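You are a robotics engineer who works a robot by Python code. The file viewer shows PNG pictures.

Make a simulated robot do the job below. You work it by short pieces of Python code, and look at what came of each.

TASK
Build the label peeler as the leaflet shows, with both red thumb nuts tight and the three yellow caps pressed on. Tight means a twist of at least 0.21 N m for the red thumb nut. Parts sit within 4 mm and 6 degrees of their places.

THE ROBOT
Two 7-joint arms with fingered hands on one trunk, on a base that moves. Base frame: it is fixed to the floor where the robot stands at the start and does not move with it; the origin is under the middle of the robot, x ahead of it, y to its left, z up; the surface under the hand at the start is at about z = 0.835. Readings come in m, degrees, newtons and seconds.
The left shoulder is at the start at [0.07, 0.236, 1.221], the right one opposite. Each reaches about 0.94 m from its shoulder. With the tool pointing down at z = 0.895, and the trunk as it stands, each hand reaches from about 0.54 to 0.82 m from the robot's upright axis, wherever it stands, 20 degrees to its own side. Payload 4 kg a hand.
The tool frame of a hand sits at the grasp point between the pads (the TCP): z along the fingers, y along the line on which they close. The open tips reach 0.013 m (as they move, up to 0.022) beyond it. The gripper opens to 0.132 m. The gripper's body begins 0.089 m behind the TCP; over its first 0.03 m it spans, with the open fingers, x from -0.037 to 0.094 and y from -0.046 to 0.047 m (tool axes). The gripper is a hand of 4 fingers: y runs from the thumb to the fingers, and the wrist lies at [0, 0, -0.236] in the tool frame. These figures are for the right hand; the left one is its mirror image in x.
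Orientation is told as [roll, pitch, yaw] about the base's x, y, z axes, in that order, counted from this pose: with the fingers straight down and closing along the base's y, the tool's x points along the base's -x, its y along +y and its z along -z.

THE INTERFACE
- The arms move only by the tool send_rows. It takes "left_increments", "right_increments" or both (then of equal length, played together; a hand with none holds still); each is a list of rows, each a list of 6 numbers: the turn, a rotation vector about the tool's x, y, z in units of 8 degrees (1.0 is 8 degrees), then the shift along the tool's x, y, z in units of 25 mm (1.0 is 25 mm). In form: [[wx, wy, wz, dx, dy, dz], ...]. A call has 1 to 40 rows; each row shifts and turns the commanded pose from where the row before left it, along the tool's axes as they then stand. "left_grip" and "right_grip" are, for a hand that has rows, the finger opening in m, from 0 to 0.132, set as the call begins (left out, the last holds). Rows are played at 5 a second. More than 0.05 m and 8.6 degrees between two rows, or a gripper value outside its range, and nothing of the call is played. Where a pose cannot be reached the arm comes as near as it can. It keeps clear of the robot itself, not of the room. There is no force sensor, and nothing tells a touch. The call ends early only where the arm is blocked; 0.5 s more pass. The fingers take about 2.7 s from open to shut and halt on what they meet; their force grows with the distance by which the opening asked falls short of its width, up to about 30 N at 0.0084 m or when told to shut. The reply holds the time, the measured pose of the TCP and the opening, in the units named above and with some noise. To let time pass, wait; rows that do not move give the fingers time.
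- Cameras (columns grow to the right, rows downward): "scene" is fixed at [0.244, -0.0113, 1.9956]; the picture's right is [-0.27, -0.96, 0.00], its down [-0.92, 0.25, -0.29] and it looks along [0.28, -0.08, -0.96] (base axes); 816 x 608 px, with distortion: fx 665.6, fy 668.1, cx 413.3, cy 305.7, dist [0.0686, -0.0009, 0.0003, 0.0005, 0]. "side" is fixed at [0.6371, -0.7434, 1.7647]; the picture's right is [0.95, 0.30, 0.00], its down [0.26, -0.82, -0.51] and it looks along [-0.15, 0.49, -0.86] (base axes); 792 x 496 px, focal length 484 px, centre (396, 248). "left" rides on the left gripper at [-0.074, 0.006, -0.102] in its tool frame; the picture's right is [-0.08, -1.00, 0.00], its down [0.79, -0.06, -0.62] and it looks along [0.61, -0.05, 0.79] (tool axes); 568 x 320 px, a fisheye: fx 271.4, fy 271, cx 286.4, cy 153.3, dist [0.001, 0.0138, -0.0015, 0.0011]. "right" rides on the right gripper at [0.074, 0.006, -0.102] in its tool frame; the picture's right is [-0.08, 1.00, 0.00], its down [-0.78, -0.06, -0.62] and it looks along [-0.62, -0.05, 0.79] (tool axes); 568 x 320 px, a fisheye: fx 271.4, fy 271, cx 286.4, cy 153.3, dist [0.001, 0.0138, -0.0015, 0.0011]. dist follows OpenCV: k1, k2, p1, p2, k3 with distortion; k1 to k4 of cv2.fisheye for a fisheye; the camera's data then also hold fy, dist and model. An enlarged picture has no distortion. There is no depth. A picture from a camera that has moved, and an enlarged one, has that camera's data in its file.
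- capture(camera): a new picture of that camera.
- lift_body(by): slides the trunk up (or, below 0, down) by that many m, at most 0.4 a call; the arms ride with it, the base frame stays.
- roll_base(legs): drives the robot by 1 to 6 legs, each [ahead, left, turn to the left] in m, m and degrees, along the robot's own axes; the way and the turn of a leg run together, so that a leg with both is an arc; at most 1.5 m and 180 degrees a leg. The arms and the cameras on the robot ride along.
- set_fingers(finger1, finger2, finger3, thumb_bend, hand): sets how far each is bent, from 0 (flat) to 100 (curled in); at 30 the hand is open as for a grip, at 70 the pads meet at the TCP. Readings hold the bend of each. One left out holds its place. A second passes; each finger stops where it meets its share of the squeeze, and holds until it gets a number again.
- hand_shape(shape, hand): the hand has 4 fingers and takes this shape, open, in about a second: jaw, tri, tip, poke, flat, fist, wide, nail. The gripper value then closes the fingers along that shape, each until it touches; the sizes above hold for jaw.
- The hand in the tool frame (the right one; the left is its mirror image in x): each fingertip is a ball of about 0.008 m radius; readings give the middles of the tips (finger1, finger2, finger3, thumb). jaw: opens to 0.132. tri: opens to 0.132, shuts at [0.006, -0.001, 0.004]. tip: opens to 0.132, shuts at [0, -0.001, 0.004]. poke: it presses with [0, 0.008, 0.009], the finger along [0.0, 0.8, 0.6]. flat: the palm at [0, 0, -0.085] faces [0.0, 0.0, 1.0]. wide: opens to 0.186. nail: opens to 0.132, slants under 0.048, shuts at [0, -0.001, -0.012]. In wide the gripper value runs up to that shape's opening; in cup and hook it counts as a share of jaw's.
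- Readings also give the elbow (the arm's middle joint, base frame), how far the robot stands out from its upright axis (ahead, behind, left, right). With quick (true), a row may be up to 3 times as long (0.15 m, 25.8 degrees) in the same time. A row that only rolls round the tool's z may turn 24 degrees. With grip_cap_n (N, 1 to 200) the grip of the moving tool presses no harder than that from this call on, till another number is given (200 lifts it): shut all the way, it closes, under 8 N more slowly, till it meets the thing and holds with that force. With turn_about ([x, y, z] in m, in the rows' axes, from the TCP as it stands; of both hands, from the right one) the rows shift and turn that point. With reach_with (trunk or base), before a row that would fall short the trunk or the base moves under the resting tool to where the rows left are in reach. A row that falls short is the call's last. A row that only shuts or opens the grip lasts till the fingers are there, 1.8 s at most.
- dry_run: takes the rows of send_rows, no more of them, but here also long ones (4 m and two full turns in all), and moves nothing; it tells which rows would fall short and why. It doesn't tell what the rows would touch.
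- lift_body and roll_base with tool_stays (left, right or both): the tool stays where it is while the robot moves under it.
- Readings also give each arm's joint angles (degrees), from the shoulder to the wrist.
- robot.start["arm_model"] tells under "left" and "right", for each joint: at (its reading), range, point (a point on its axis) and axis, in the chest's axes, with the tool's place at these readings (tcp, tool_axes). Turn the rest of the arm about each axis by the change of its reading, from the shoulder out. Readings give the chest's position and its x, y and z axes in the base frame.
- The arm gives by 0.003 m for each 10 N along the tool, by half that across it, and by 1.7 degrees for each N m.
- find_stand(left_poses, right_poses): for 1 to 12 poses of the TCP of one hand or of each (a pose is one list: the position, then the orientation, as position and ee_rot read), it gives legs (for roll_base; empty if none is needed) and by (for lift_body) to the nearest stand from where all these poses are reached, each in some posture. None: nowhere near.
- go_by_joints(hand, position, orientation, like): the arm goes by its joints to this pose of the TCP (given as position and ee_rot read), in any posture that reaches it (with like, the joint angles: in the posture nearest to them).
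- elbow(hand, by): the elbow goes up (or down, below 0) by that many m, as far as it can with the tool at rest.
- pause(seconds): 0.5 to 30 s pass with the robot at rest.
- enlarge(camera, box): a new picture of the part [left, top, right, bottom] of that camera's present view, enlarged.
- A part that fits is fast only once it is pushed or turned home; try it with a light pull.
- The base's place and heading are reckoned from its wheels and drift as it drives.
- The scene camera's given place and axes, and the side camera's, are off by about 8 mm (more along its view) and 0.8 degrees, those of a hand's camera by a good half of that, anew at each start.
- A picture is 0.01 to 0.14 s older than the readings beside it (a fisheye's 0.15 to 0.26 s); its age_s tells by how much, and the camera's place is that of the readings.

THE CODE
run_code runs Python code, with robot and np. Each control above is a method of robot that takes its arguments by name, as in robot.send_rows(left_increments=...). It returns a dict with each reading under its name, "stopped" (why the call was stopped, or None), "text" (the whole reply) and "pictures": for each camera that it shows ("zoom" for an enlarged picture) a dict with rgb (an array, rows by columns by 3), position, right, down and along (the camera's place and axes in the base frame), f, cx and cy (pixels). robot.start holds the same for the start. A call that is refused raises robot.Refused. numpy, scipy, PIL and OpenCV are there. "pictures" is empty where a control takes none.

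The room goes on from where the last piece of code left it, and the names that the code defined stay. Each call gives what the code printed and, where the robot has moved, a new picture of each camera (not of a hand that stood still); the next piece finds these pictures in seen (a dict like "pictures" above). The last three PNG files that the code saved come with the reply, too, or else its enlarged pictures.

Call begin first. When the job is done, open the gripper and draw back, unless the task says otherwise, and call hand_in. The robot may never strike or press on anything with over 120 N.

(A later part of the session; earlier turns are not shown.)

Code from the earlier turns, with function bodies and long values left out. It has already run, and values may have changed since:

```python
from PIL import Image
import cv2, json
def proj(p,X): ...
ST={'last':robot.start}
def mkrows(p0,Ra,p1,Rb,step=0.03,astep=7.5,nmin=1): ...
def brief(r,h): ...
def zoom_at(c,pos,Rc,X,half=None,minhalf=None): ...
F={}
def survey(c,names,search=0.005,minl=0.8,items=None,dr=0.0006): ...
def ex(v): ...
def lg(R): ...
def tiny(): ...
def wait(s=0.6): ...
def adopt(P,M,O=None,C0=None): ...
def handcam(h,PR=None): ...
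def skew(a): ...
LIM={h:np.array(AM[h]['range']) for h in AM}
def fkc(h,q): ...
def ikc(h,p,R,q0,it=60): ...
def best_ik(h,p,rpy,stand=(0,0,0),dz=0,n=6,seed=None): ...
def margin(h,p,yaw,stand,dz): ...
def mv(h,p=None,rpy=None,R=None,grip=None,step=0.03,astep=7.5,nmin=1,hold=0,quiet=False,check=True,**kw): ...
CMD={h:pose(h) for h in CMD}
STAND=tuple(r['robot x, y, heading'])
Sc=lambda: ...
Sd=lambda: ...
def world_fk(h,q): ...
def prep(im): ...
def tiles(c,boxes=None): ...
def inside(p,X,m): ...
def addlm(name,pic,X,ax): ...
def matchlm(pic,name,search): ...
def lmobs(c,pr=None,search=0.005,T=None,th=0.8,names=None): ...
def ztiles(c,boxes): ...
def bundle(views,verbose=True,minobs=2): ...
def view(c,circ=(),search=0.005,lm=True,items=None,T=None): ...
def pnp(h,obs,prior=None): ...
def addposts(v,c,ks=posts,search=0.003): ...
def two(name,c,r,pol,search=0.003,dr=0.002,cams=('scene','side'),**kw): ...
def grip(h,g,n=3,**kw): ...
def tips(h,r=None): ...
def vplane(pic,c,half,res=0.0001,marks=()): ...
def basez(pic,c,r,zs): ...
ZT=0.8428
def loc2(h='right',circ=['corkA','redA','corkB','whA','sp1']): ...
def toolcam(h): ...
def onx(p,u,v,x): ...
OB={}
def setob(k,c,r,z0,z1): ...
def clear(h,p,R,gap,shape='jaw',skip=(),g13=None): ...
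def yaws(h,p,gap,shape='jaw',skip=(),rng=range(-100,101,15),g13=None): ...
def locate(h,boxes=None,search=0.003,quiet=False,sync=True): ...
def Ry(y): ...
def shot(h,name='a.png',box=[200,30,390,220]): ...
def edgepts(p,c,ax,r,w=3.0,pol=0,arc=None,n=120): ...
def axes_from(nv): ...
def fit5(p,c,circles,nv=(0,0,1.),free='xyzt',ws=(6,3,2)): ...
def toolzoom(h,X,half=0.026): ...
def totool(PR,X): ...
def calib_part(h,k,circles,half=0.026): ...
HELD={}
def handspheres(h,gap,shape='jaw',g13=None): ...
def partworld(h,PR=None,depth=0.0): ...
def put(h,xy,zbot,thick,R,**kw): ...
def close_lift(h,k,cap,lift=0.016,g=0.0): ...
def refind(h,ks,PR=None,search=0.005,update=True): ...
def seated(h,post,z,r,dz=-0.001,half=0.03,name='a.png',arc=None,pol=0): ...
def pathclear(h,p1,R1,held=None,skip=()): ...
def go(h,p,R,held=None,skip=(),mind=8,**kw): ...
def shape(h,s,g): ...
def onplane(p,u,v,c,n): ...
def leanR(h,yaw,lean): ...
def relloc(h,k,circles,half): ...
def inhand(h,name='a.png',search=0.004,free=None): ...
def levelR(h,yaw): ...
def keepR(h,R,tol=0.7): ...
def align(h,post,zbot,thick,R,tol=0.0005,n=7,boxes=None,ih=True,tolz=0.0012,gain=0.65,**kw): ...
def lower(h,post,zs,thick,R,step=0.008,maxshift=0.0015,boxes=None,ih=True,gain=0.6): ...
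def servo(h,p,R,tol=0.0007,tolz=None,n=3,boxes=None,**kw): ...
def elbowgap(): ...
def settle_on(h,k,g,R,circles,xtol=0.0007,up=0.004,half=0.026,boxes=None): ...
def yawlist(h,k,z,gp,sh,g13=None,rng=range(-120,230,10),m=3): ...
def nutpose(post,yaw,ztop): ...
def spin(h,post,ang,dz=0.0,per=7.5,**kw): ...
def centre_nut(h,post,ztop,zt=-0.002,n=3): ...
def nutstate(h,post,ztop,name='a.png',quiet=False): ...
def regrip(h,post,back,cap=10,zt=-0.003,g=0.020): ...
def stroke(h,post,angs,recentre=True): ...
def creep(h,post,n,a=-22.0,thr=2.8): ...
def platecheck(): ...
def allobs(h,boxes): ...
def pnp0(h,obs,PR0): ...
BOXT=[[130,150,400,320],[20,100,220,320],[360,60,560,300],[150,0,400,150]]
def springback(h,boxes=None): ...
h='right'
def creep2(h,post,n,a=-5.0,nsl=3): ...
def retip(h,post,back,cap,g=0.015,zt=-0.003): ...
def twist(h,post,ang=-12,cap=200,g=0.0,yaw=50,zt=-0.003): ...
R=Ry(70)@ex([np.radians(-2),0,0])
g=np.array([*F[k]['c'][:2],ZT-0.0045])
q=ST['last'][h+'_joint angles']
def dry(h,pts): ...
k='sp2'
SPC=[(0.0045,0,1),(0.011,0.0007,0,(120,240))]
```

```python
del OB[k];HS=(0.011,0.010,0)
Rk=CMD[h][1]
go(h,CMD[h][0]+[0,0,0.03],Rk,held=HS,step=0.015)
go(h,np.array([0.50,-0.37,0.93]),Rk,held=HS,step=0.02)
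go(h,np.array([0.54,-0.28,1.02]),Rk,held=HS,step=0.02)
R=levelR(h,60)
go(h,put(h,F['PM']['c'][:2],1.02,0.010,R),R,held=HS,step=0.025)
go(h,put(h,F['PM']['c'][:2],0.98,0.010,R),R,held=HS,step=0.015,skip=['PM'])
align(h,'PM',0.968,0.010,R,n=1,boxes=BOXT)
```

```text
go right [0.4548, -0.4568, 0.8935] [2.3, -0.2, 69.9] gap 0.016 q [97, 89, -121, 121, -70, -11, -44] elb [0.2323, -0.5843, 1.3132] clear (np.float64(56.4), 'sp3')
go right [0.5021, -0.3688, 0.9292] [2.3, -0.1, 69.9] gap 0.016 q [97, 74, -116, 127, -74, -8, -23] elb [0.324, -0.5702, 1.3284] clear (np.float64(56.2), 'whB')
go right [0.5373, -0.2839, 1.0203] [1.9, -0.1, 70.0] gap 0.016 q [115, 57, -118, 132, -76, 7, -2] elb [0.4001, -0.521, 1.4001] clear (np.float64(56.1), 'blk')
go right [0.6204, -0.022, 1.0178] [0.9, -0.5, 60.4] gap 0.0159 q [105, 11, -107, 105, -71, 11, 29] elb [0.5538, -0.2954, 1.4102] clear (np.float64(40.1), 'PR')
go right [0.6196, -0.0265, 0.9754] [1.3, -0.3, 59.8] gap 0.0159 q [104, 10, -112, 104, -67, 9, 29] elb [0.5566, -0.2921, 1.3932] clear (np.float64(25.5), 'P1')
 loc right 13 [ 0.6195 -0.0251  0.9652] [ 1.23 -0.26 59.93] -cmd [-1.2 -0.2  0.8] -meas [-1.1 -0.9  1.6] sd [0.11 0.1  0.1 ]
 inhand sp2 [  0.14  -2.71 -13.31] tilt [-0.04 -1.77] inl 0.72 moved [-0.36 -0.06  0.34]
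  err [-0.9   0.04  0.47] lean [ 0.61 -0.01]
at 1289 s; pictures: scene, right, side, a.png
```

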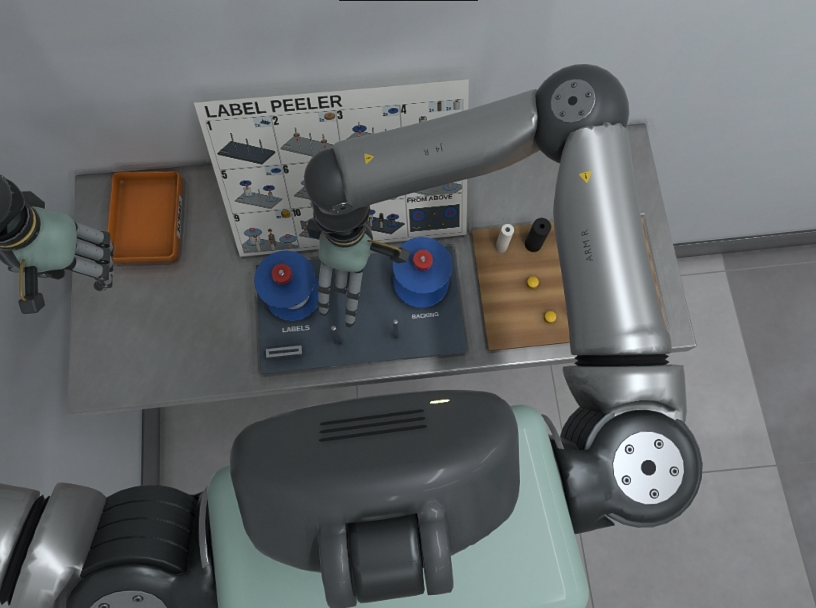

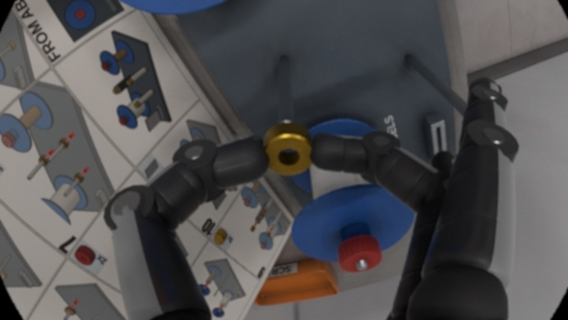

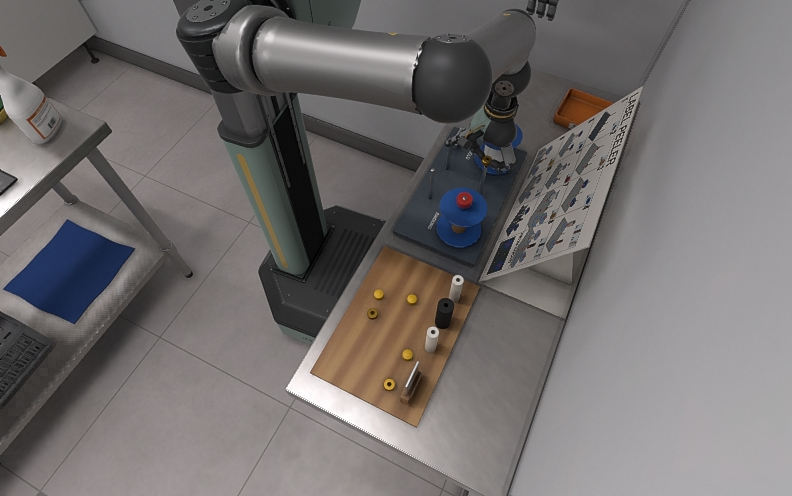

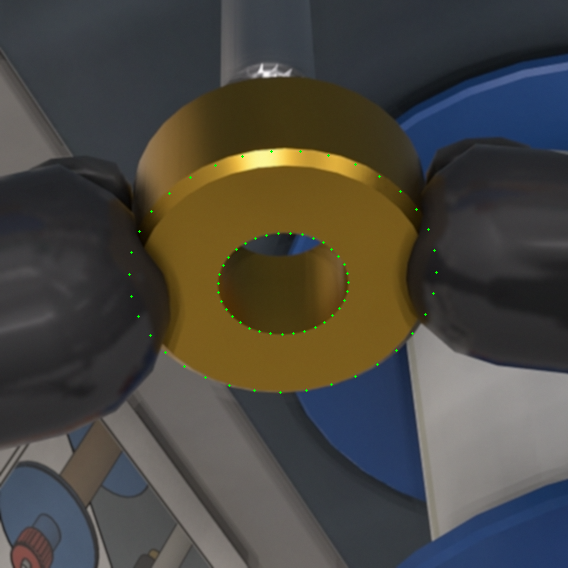

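```python
def postcheck(h,post,z0=0.93,z1=0.954,r=0.004,name='b.png',half=0.02):
    pr=handcam(h,ST[h]);c=F[post]['c'];z=zoom_at(h,*pr,[c[0],c[1],(z0+z1)/2],half=half);v=z['rgb'].copy()
    d=np.array([c[0],c[1],0])-pr[0]*[1,1,0];d/=np.linalg.norm(d);t=np.array([-d[1],d[0],0]);G=z['rgb'].astype(float).mean(-1);offs=[]
    us=np.arange(-0.008,0.008,0.00002);prof=0
    for zz in np.linspace(z0,z1,12):
        for s in(-1,1):
            u=proj(z,np.array([c[0],c[1],zz])+s*r*t);cv2.circle(v,(int(round(u[0])),int(round(u[1]))),1,(0,255,0),-1)
    for th in np.linspace(0,6.28,24):
        u=proj(z,c+0.003*np.array([np.cos(th),np.sin(th),0]));cv2.circle(v,(int(round(u[0])),int(round(u[1]))),1,(255,0,0),-1)
    Image.fromarray(v).save(name)
postcheck(h,'PM')
R=levelR(h,60)
align(h,'PM',0.9585,0.010,R,n=6,boxes=BOXT)
```

```text
loc right 13 [ 0.6201 -0.0247  0.9555] [ 1.23 -0.27 59.94] -cmd [-0.4  0.5  0.3] -meas [-0.8 -0.5  0.3] sd [0.1 0.1 0.1]
 inhand sp2 [  0.31  -2.7  -13.51] tilt [ 0.07 -1.61] inl 0.80 moved [ 0.17  0.01 -0.2 ]
  err [-0.48  0.32  0.48] lean [ 0.43 -0.01]
  err [ 0.34 -0.71  0.61] lean [ 0.43 -0.02]
  err [ 0.31 -0.3  -0.65] lean [ 0.43 -0.02]
at 1293 s; pictures: scene, right, side, b.png, a.png
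```

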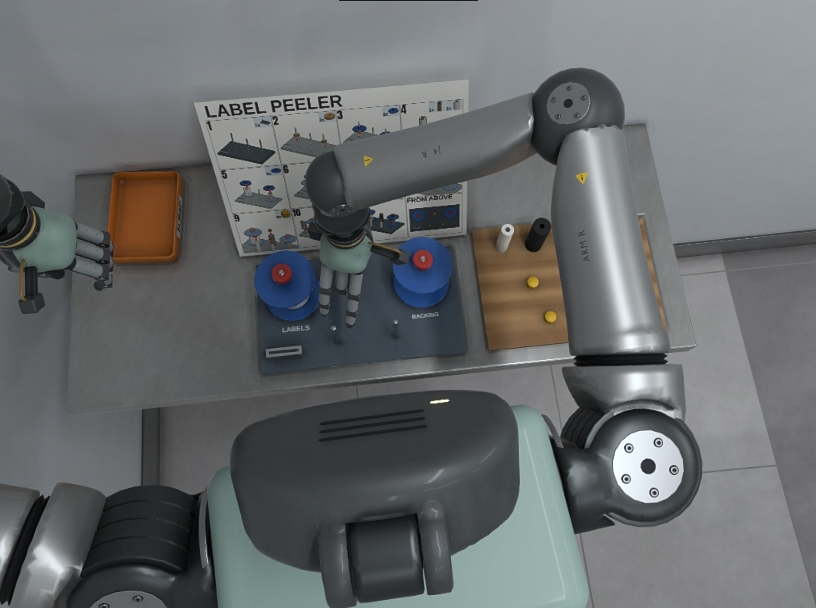

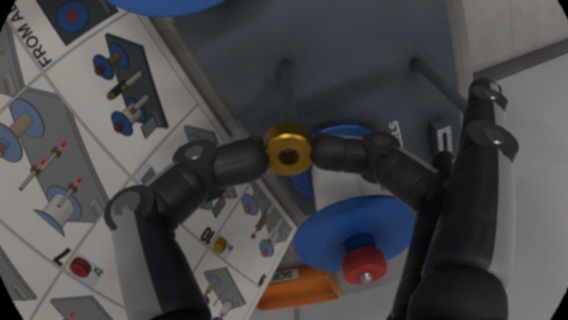

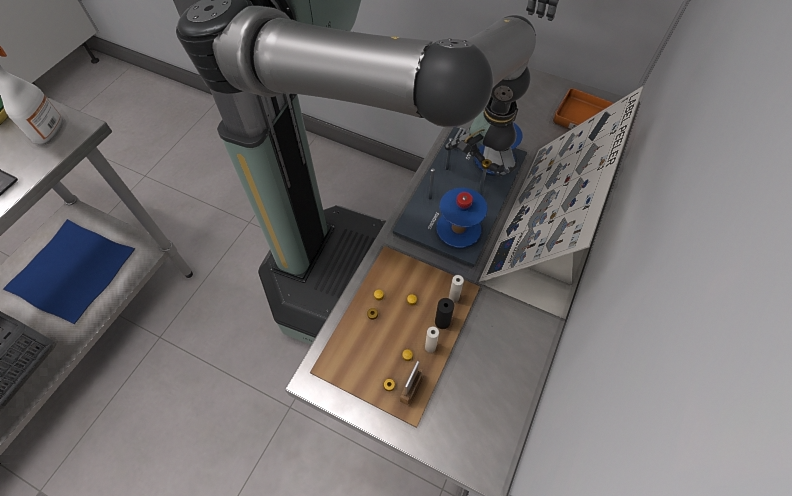

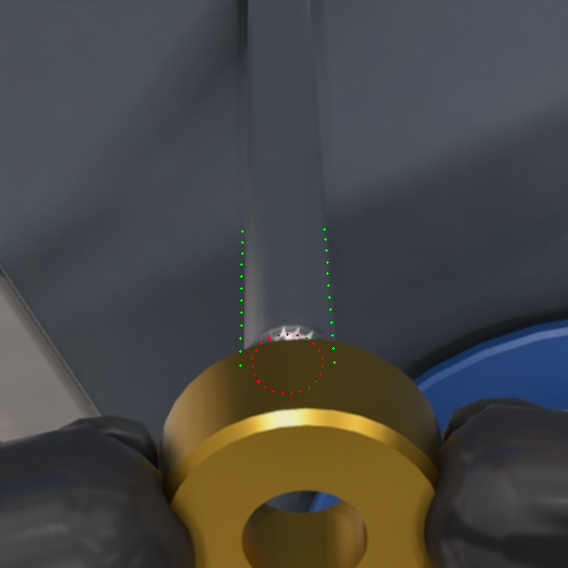

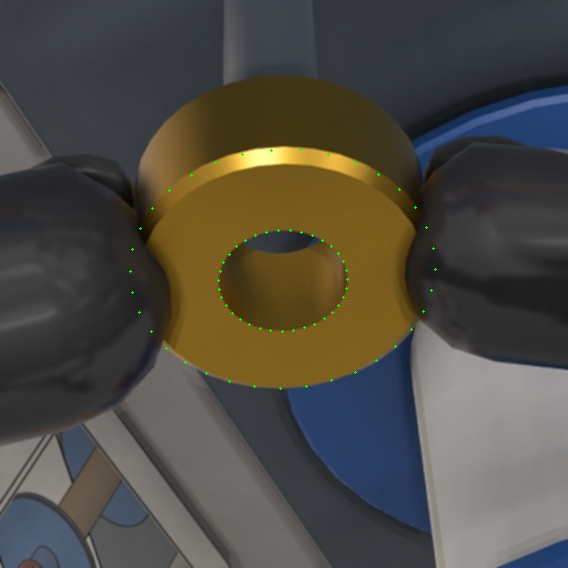

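```python
ok=lower(h,'PM',[0.9535,0.949,0.942],0.010,R,step=0.004,boxes=BOXT);print(ok)
```

```text
loc right 13 [ 0.6207 -0.0247  0.9489] [ 1.24 -0.26 59.94] -cmd [ 0.   0.4 -1.1] -meas [-0.4 -1.2 -0.2] sd [0.1 0.1 0.1]
 inhand sp2 [  5.24  -3.75 -16.59] tilt [ 2.32 -0.75] inl 0.34 moved [ 4.92 -1.05 -3.08]
  at 0.9535 err [-1.7  -4.83  1.92] gap 0.013
  HALT
False
at 1294 s; pictures: scene, right, side, a.png
```

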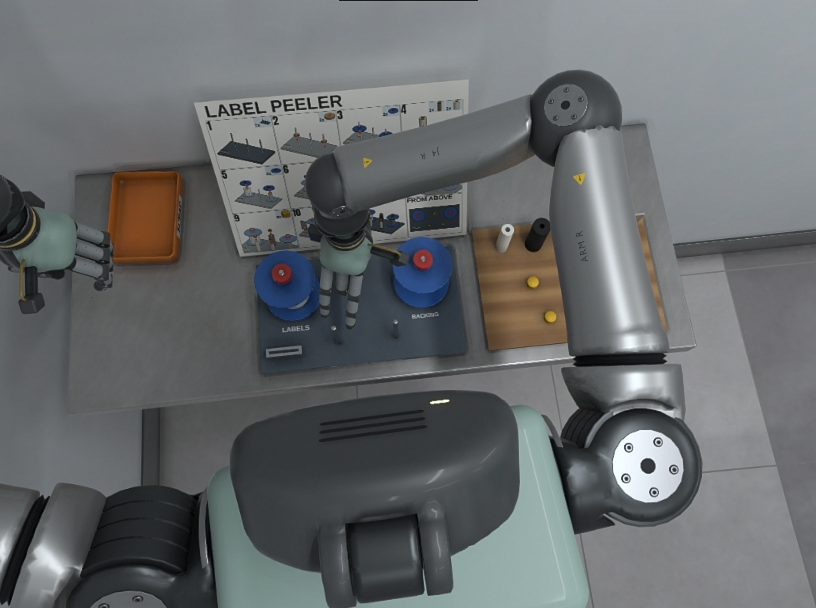

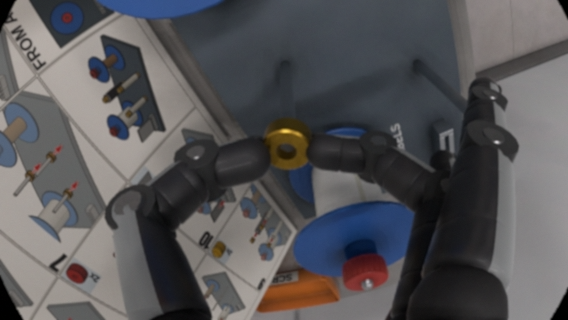

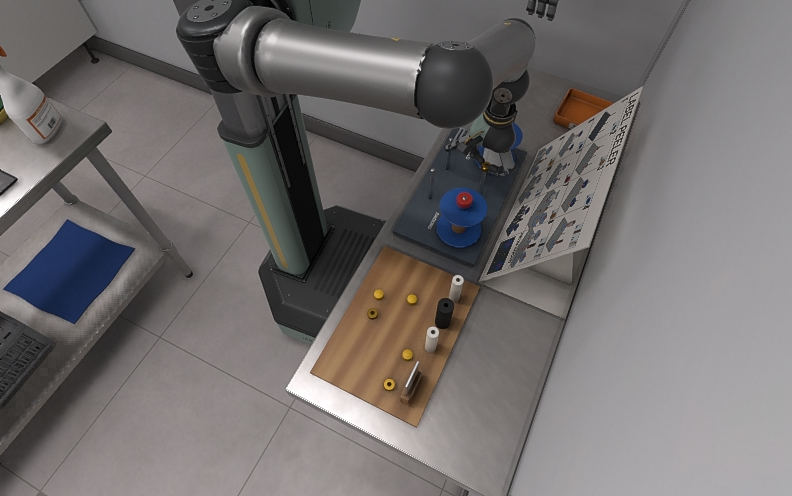

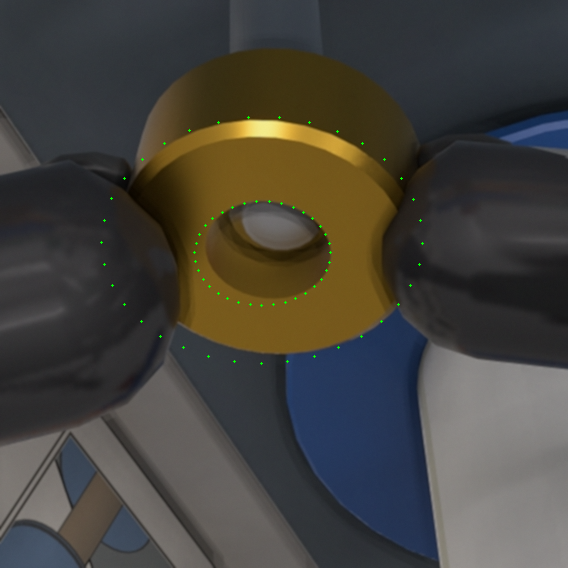

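```python
HELD[h]['c']=np.array([0.0003,-0.0029,-0.0102]);HELD[h]['n']=ST[h][1].T@[0,0,-1.]
inhand(h,'b.png',search=0.002);tips(h)
print(partworld(h,ST[h],0.010)-F['PM']['c'])
mv(h,CMD[h][0]+[0,0,-0.010],step=0.005,quiet=True);wait();locate(h,BOXT);inhand(h,search=0.002);tips(h)
print(partworld(h,ST[h],0.010)-F['PM']['c'])
```

```text
inhand sp2 [ 0.35 -3.8  -9.89] tilt [1.34 5.35] inl 0.75 moved [ 0.05 -0.9   0.31]
nail gap 0.013 bend [12.0, 72.0, 23.0, 53.0] [[22.7, 90.8, -2.8], [0.1, 13.7, -10.4], [-22.4, 82.5, 1.9], [0.4, -18.5, -13.7]]
[-0.0001  0.0002 -0.0052]
 loc right 15 [ 0.6209 -0.0248  0.9383] [ 1.23 -0.27 59.93] -cmd [ 0.2 -0.1 -0.6] -meas [ 0.5 -0.5  0.9] sd [0.08 0.08 0.09]
 inhand sp2 [  1.36  -2.76 -10.96] tilt [1.6 1.3] inl 0.47 moved [ 1.01  1.04 -1.07]
nail gap 0.0125 bend [12.0, 72.0, 23.0, 53.0] [[22.7, 90.8, -2.8], [0.1, 13.7, -10.4], [-22.4, 82.5, 1.9], [0.4, -18.5, -13.7]]
[-0.0007 -0.0007 -0.0148]
at 1296 s; pictures: scene, right, side, b.png, a.png
```

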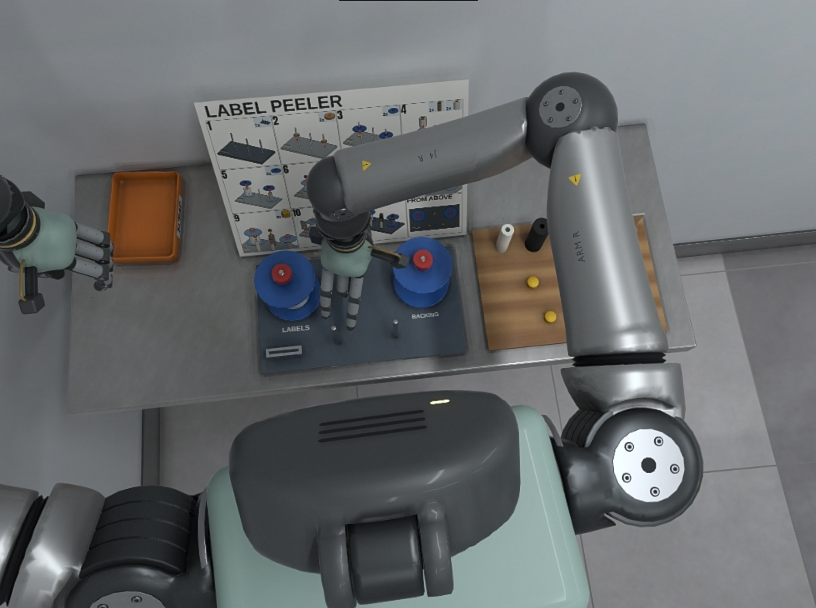

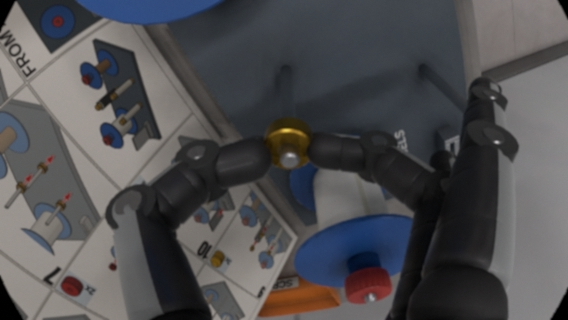

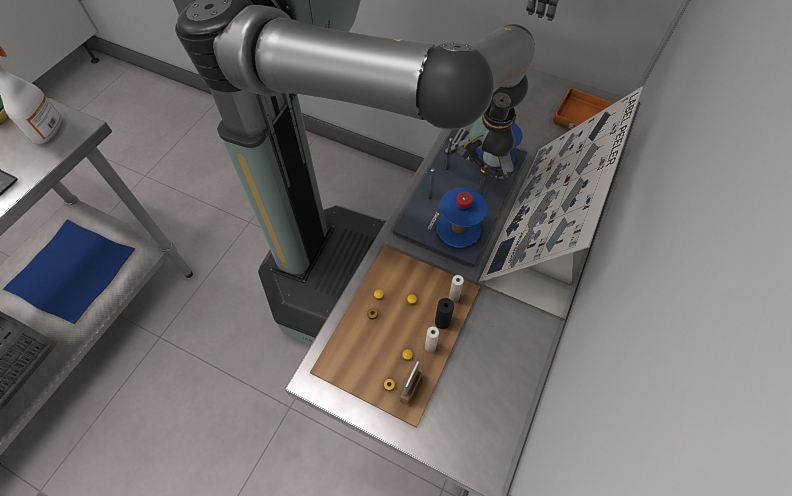

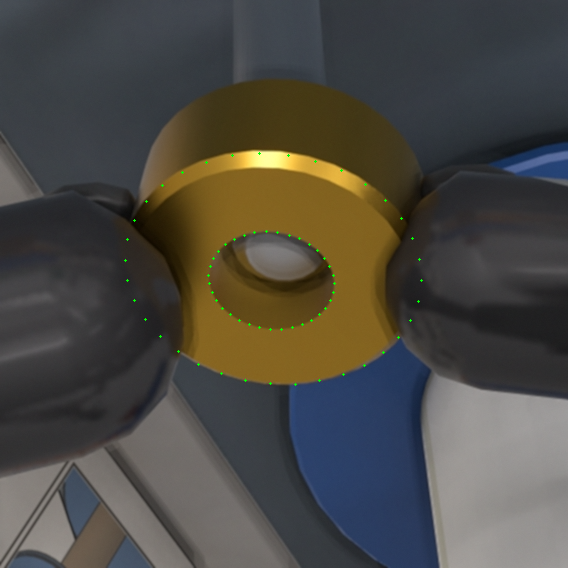

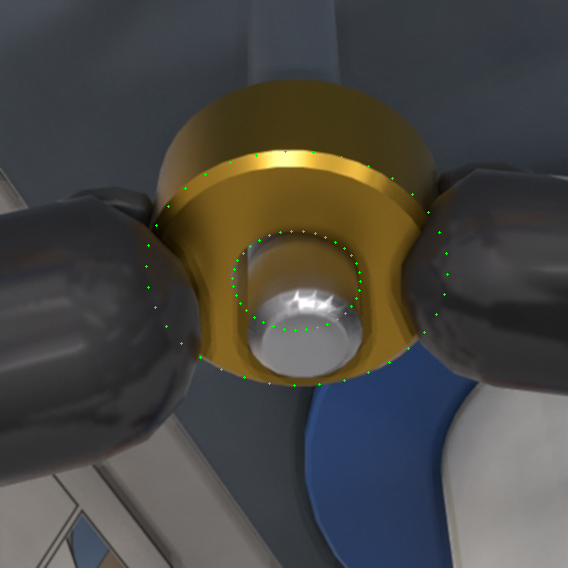

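```python
def slide_release(h,post,zs,gopen,boxes=None,zup=1.0):
    xy=CMD[h][0][:2].copy();R0=CMD[h][1]
    for z in zs:
        p=np.array([*xy,z]);c=pathclear(h,p,CMD[h][1],None,[post,'sp'+post]);assert c[0]>4,c
        tg=p.copy();tg[:2]=CMD[h][0][:2]+0.6*(xy-CMD[h][0][:2])
        mv(h,tg,R=keepR(h,R0),step=0.008,quiet=True);wait();locate(h,boxes);print(c,'gap',ST['last'][h+'_finger_gap'])
    Image.fromarray(shot(h)['rgb'] if isinstance(shot(h),dict) else shot(h)).save('b.png') if False else None
    grip(h,gopen,1);wait(1.0);tips(h)
    Image.fromarray(robot.capture(camera=h)['pictures'][h]['rgb']).save('b.png')
    go(h,np.array([*xy,zup]),keepR(h,R0),skip=[post,'sp'+post],mind=3,step=0.012)
slide_release(h,'PM',[0.92,0.90,0.882],0.028,BOXT)
locate(h,BOXT);seated(h,'PM',0.8617,0.0105,dz=0,half=0.02)
```

```text
loc right 12 [ 0.6203 -0.0255  0.9205] [ 1.22 -0.27 59.95] -cmd [-0.6 -0.7  0.5] -meas [-0.1 -1.1 -1.4] sd [0.09 0.12 0.17]
(np.float64(9.1), 'P1') gap 0.0119
 loc right 9 [ 0.6201 -0.025   0.9011] [ 1.23 -0.28 59.95] -cmd [-0.5  0.   1.1] -meas [ 0.8 -1.4  1.6] sd [0.11 0.12 0.21]
(np.float64(8.2), 'P1') gap 0.0118
 loc right 8 [ 0.62   -0.025   0.8824] [ 1.24 -0.27 59.91] -cmd [-0.6 -0.1  0.4] -meas [0.5 0.2 0.5] sd [0.13 0.12 0.2 ]
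(np.float64(8.3), 'P1') gap 0.0118
nail gap 0.0282 bend [2.0, 67.0, 0.0, 50.0] [[23.1, 101.8, -12.3], [0.3, 21.9, -10.8], [-23.4, 103.2, -11.6], [0.1, -22.8, -13.0]]
go right [0.6219, -0.0246, 1.0] [1.3, -0.2, 59.9] gap 0.0282 q [107, 10, -111, 105, -68, 12, 30] elb [0.5521, -0.2939, 1.4098] clear (np.float64(8.4), 'P1')
 loc right 17 [ 0.6213 -0.0253  1.0015] [ 1.21 -0.21 59.95] -cmd [-0.6 -0.7  1.5] -meas [-0.6 -0.7  1.5] sd [0.1  0.09 0.09]
seated PM [-1.84 -2.34  7.82] tilt [-3.32  3.87] inl 0.72
at 1306 s; pictures: scene, right, side, b.png, a.png
```

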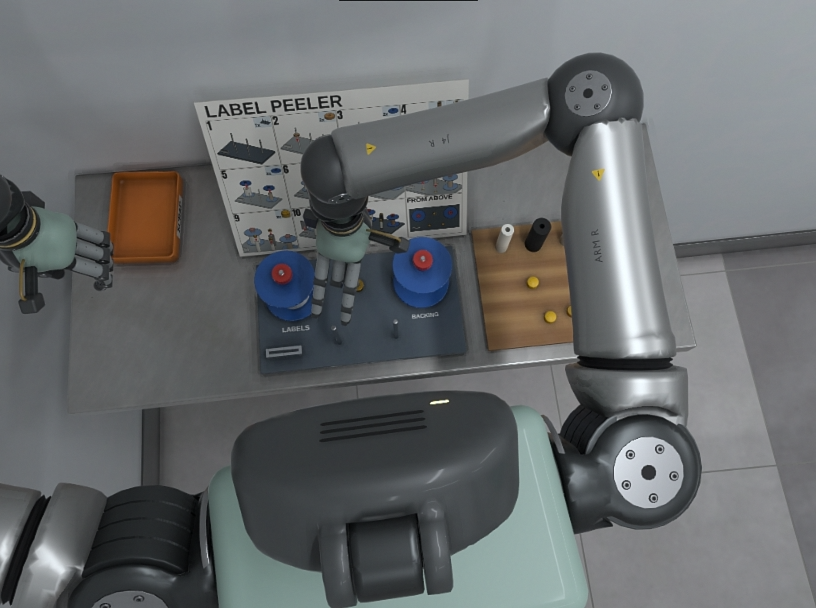

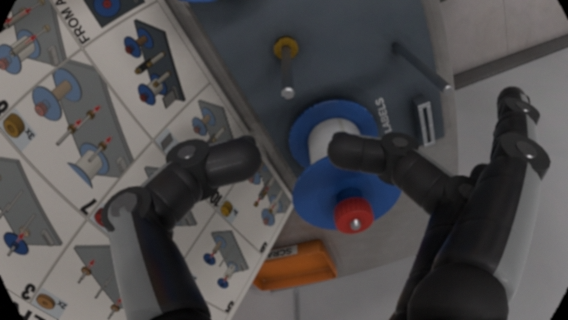

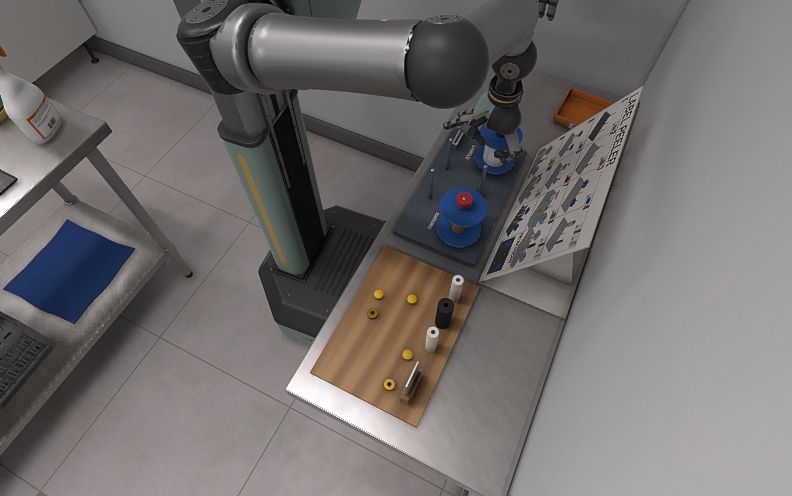

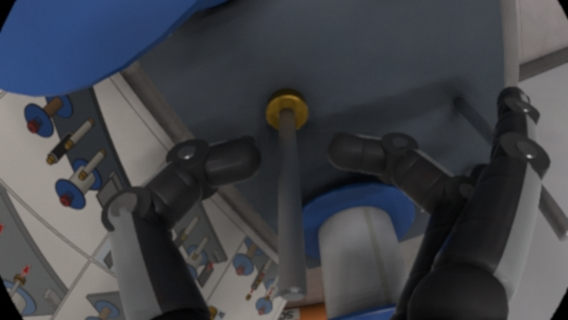

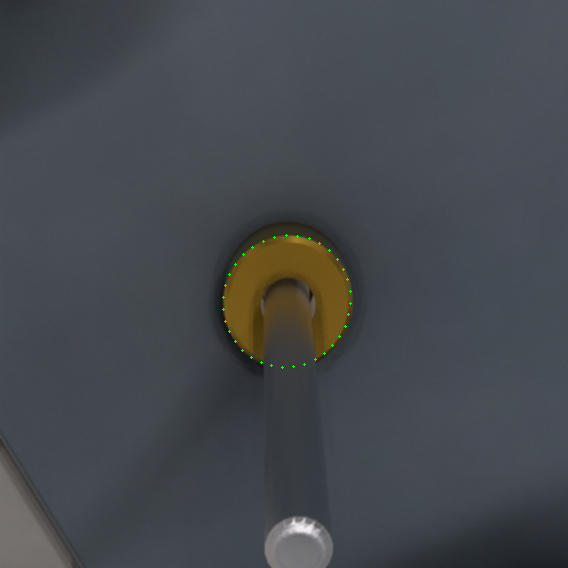

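```python
setob('spPM',F['PM']['c'],0.011,0.85,0.862)
k='sp1';grip(h,0.030,1)
R=Ry(85)@ex([np.radians(-2),0,0]);g=np.array([*F[k]['c'][:2],ZT-0.0048])
go(h,CMD[h][0]+[0,0,0.02],CMD[h][1])
go(h,np.array([0.54,-0.28,1.02]),R)
go(h,np.array([0.495,-0.37,0.93]),R,step=0.02)
go(h,g+[0,0,0.05],R,step=0.02,skip=[k]);locate(h)
servo(h,g+[0,0,0.02],R,step=0.01,n=2,tol=0.001,tolz=0.002)
settle_on(h,k,g,R,SPC,up=0.005,half=0.018);tiny()
```

```text
go right [0.6227, -0.0249, 1.0214] [1.3, -0.3, 59.9] gap 0.0292 q [109, 11, -109, 105, -69, 14, 30] elb [0.551, -0.2957, 1.4238] clear (np.float64(44.9), 'P1')
go right [0.5425, -0.2794, 1.0191] [2.0, -0.1, 84.7] gap 0.0292 q [119, 54, -123, 132, -73, 8, -15] elb [0.4083, -0.5122, 1.4169] clear (np.float64(43.1), 'PR')
go right [0.4934, -0.3698, 0.9279] [2.3, 0.1, 85.4] gap 0.0293 q [108, 72, -129, 129, -71, -7, -36] elb [0.3305, -0.5647, 1.3465] clear (np.float64(53.6), 'blk')
go right [0.4774, -0.3885, 0.89] [2.0, 0.3, 84.9] gap 0.0293 q [102, 76, -128, 127, -68, -12, -41] elb [0.3077, -0.572, 1.3175] clear (np.float64(47.7), 'cap1')
 loc right 2 [ 0.4777 -0.3882  0.8899] [ 2.    0.3  84.91] -cmd [ 0.3  0.3 -0.1] -meas [ 0.3  0.3 -0.1] sd [0.08 0.11 0.15]
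 loc right 1 [ 0.4775 -0.3863  0.8571] [ 2.   0.3 84.9] -cmd [ 0.   1.1 -0.9] -meas [0.5 0.  0.1] sd [0.06 0.39 0.59]
 loc right 1 [ 0.4774 -0.3871  0.858 ] [ 2.   0.3 84.9] -cmd [-0.1 -0.1  0.3] -meas [ 0.8 -1.5 -0.6] sd [0.06 0.54 0.83]
 loc right 1 [ 0.4783 -0.3877  0.8414] [ 2.   0.3 84.9] -cmd [ 0.8 -0.4 -1.6] -meas [-1.2 -0.7 -0.6] sd [0.06 0.55 0.7 ]
 loc right 1 [ 0.4775 -0.3868  0.8433] [ 2.   0.3 84.9] -cmd [-0.2  0.7  0.9] -meas [ 0.1 -0.6 -0.4] sd [0.06 0.48 0.64]
 loc right 1 [ 0.4771 -0.3883  0.8395] [ 1.9  0.3 85. ] -cmd [-0.4 -0.9  1.5] -meas [-0.1 -0.4 -0.3] sd [0.06 0.48 0.59]
 loc right 1 [ 0.4765 -0.3879  0.8398] [ 1.7 -0.1 85. ] -cmd [-1.1 -1.3  1.8] -meas [ 0.2 -1.3 -0.8] sd [0.08 0.71 0.88]
before [ -0.73  -0.52 -13.06] [ 4.5369 10.7715] 0.8125
nail gap 0.0301 bend [2.0, 66.0, 0.0, 50.0] [[23.1, 101.8, -12.3], [0.3, 22.8, -10.7], [-23.4, 103.2, -11.6], [-0.6, -25.2, -12.9]]
at 1323 s; pictures: scene, right, side, t.png
```

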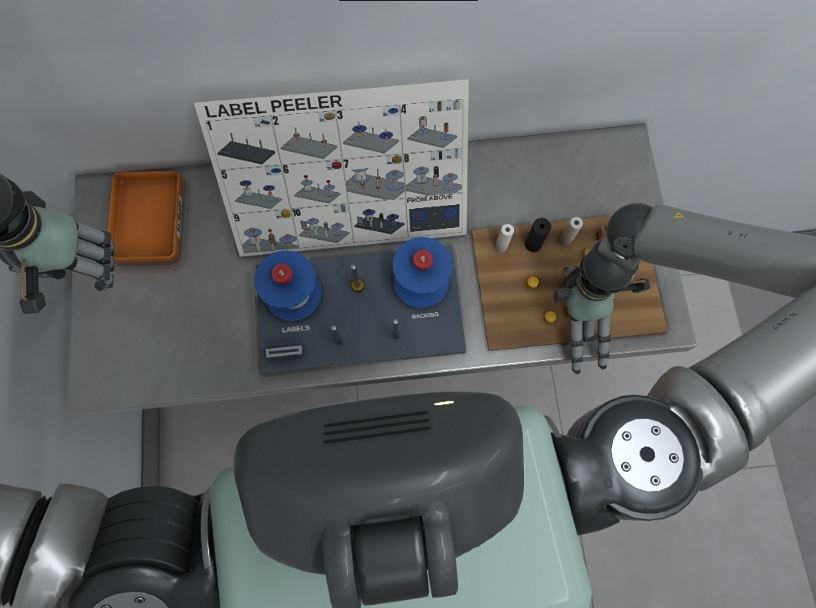

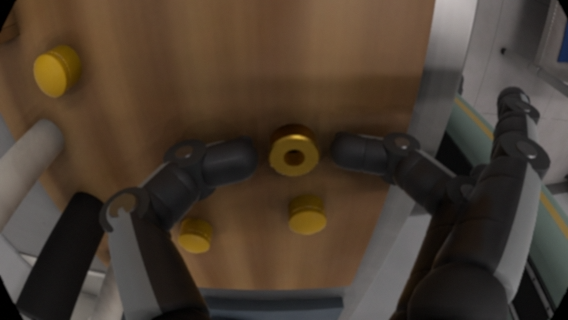

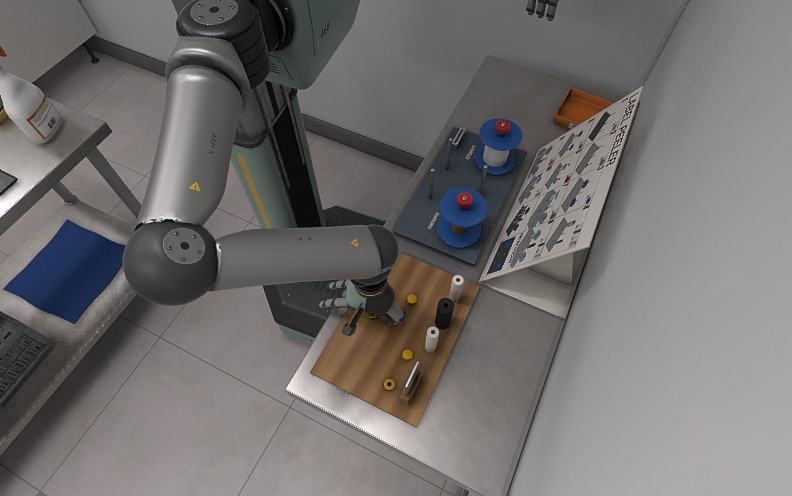

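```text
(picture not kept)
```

```python
f=close_lift(h,k,5,lift=0.024,g=0.0)
```

```text
nail gap 0.0165 bend [20.0, 72.0, 12.0, 52.0] [[22.1, 84.5, 0.1], [-0.3, 14.0, -11.1], [-23.4, 91.7, -2.9], [0.1, -19.3, -12.5]]
 inhand sp1 [ -0.39  -2.39 -14.05] tilt [ 0.12 -1.56] inl 0.92 moved [ 0.33 -1.86 -0.98]
nail gap 0.0162 bend [21.0, 72.0, 12.0, 52.0] [[22.8, 83.0, 0.6], [-0.3, 14.0, -11.1], [-23.4, 91.7, -2.9], [0.1, -19.3, -12.5]]
 inhand sp1 [ -0.41  -2.42 -13.77] tilt [ 0.2  -0.58] inl 0.91 moved [-0.02 -0.04  0.28]
at 1328 s; pictures: scene, right, side, b.png, a.png
```

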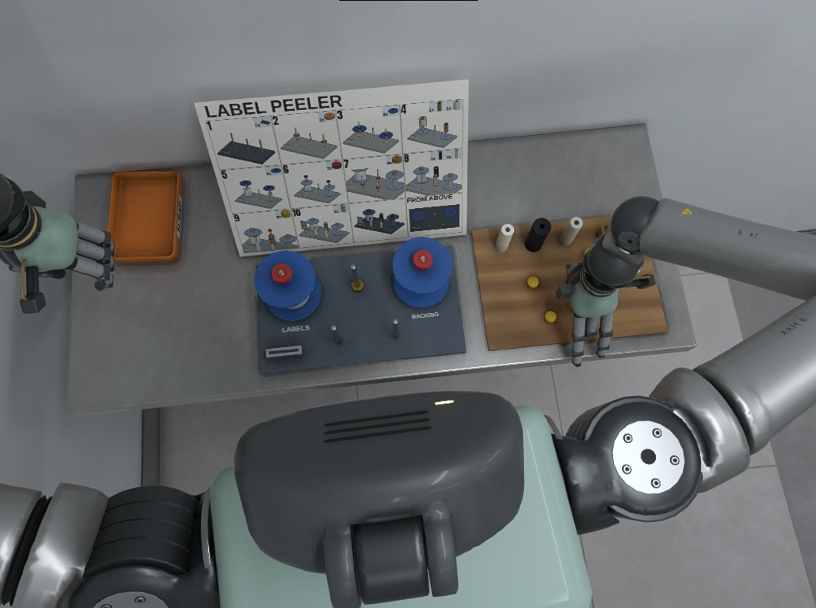

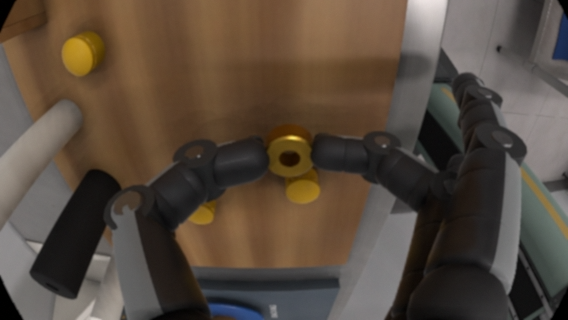

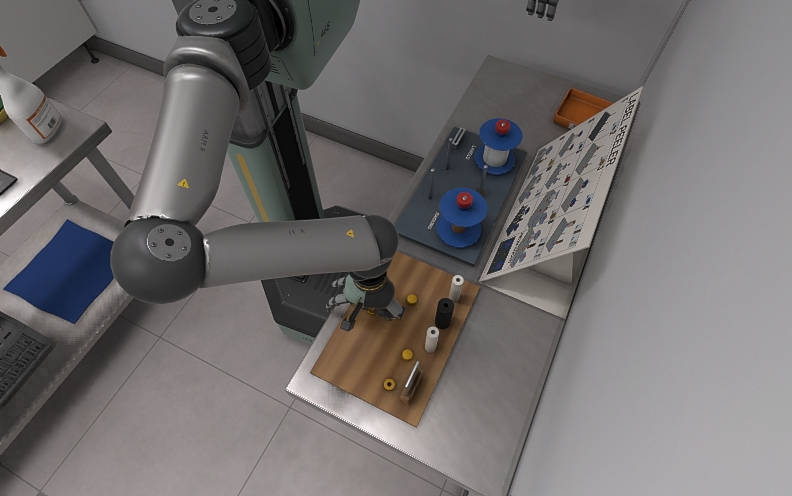

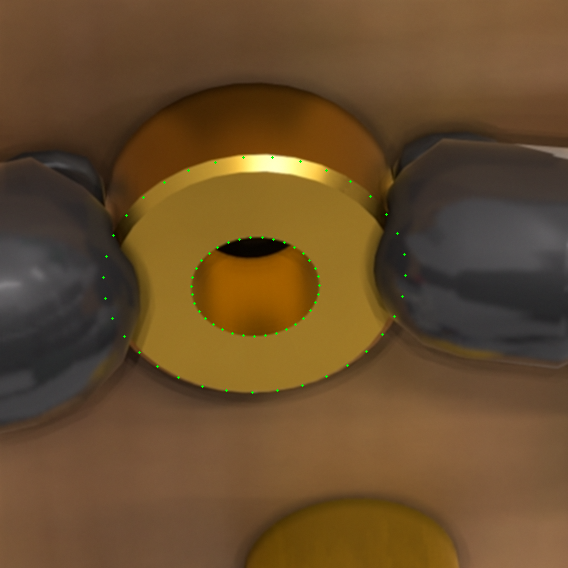

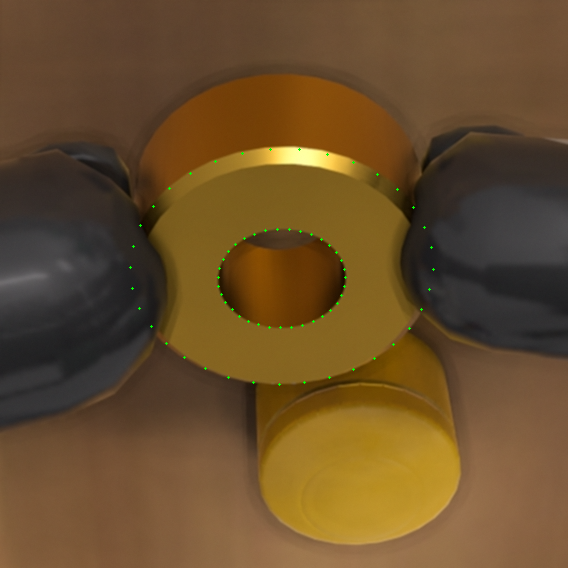

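```python
del OB[k];Rk=CMD[h][1]
go(h,CMD[h][0]+[0,0,0.03],Rk,held=HS,step=0.015)
go(h,np.array([0.50,-0.37,0.93]),Rk,held=HS,step=0.02)
go(h,np.array([0.54,-0.28,1.02]),Ry(70),held=HS,step=0.02)
post='P1';yw=30;R=levelR(h,yw)
go(h,put(h,F[post]['c'][:2],1.02,0.010,R),R,held=HS,step=0.025)
go(h,put(h,F[post]['c'][:2],0.98,0.010,R),R,held=HS,step=0.015,skip=[post])
align(h,post,0.972,0.010,R,n=1,boxes=BOXT);postcheck(h,post)
R=levelR(h,yw)
print(align(h,post,0.9585,0.010,R,n=7,boxes=BOXT))
```

```text
go right [0.4756, -0.3858, 0.8914] [1.8, -0.1, 84.8] gap 0.0162 q [95, 77, -121, 127, -69, -13, -42] elb [0.302, -0.5733, 1.3156] clear (np.float64(23.1), 'held-cap1')
go right [0.5011, -0.3718, 0.9319] [2.0, 0.3, 84.9] gap 0.0162 q [99, 73, -117, 128, -75, -8, -36] elb [0.3247, -0.5685, 1.3274] clear (np.float64(42.5), 'held-cap1')
go right [0.5414, -0.2806, 1.0209] [-0.1, 0.1, 70.1] gap 0.0162 q [117, 56, -119, 133, -75, 6, 0] elb [0.4012, -0.5193, 1.4021] clear (np.float64(54.6), 'blk')
go right [0.5264, 0.0321, 1.013] [0.9, 0.0, 30.3] gap 0.0159 q [108, 2, -106, 116, -68, 10, 80] elb [0.5539, -0.2391, 1.4222] clear (np.float64(53.3), 'PR')
go right [0.5296, 0.031, 0.979] [0.7, -0.3, 29.8] gap 0.0159 q [104, 1, -109, 115, -66, 5, 79] elb [0.562, -0.238, 1.3987] clear (np.float64(69.1), 'held-dL2')
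 loc right 20 [0.5291 0.0294 0.9689] [ 0.57 -0.3  29.82] -cmd [-0.  -1.4  0.7] -meas [-0.3 -0.8 -0.1] sd [0.09 0.17 0.25]
 inhand sp1 [ -0.4   -2.49 -13.91] tilt [ 0.91 -0.83] inl 0.97 moved [ 0.01 -0.07 -0.14]
  err [-0.09 -1.56  0.81] lean [-0.41 -0.53]
 loc right 20 [0.5307 0.0318 0.955 ] [ 0.6  -0.3  29.81] -cmd [1.5 0.9 0.4] -meas [ 0.1  0.1 -0.1] sd [0.08 0.16 0.24]
 inhand sp1 [ -0.35  -2.46 -14.01] tilt [ 1.   -0.73] inl 0.95 moved [ 0.05  0.03 -0.1 ]
  err [1.42 0.87 0.5 ] lean [-0.54 -0.46]
  err [ 0.14  0.48 -0.36] lean [-0.52 -0.48]
  err [ 0.06  0.71 -1.08] lean [-0.54 -0.48]
  err [ 0.41 -0.95 -0.65] lean [-0.53 -0.48]
  err [ 0.28 -0.3   0.05] lean [-0.55 -0.47]
True
at 1346 s; pictures: scene, right, side, b.png, a.png
```

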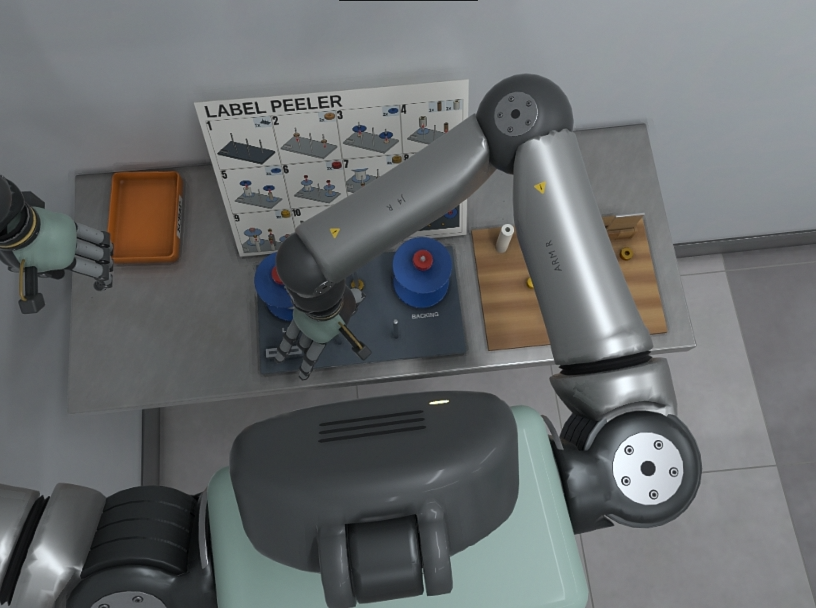

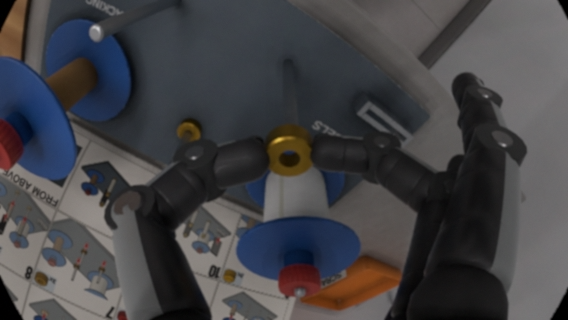

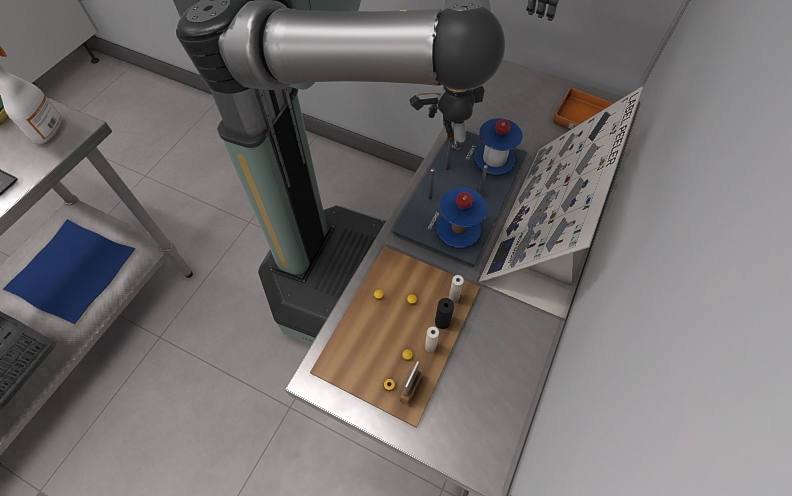

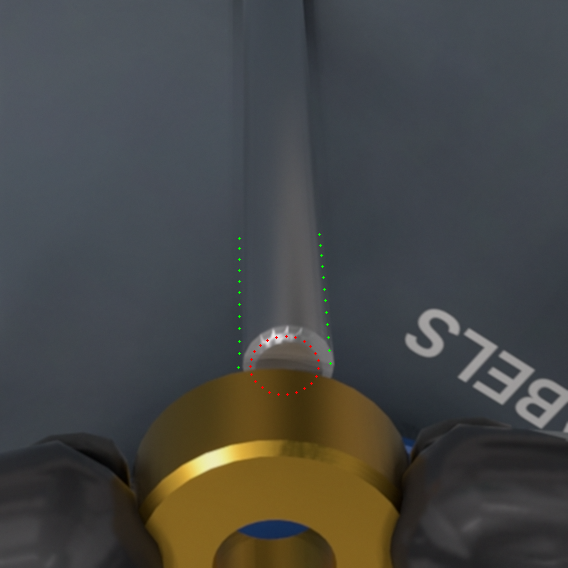

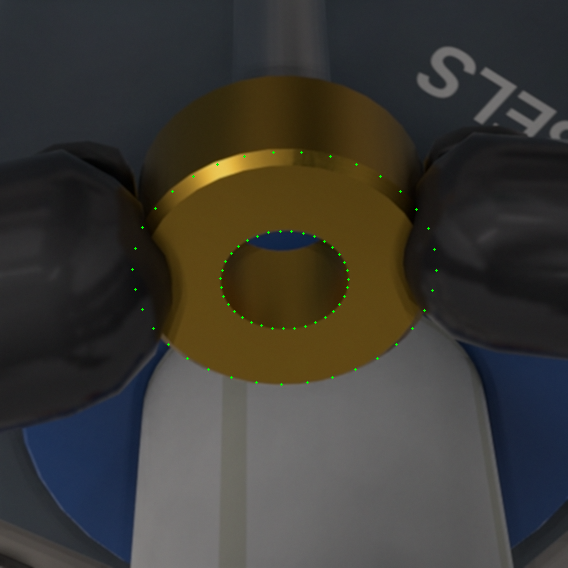

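```python
def step_down(h,dz,boxes,step=0.004,name='a.png',half=None):
    mv(h,CMD[h][0]+[0,0,-dz],step=step,quiet=True);wait();locate(h,boxes);tips(h)
    Hd=HELD[h];Image.fromarray(toolzoom(h,Hd['c'],half or Hd['half'])['rgb']).save(name)
step_down(h,0.0065,BOXT)
```

```text
loc right 18 [0.5292 0.0313 0.9487] [ 0.6  -0.27 29.79] -cmd [-0.3  0.7  0.7] -meas [ 0.4 -1.4  0. ] sd [0.15 0.24 0.29]
nail gap 0.0135 bend [22.0, 72.0, 12.0, 54.0] [[22.8, 83.0, 0.6], [-0.4, 12.7, -11.5], [-23.4, 91.7, -2.9], [-0.2, -18.9, -11.7]]
at 1347 s; pictures: scene, right, side, a.png
```

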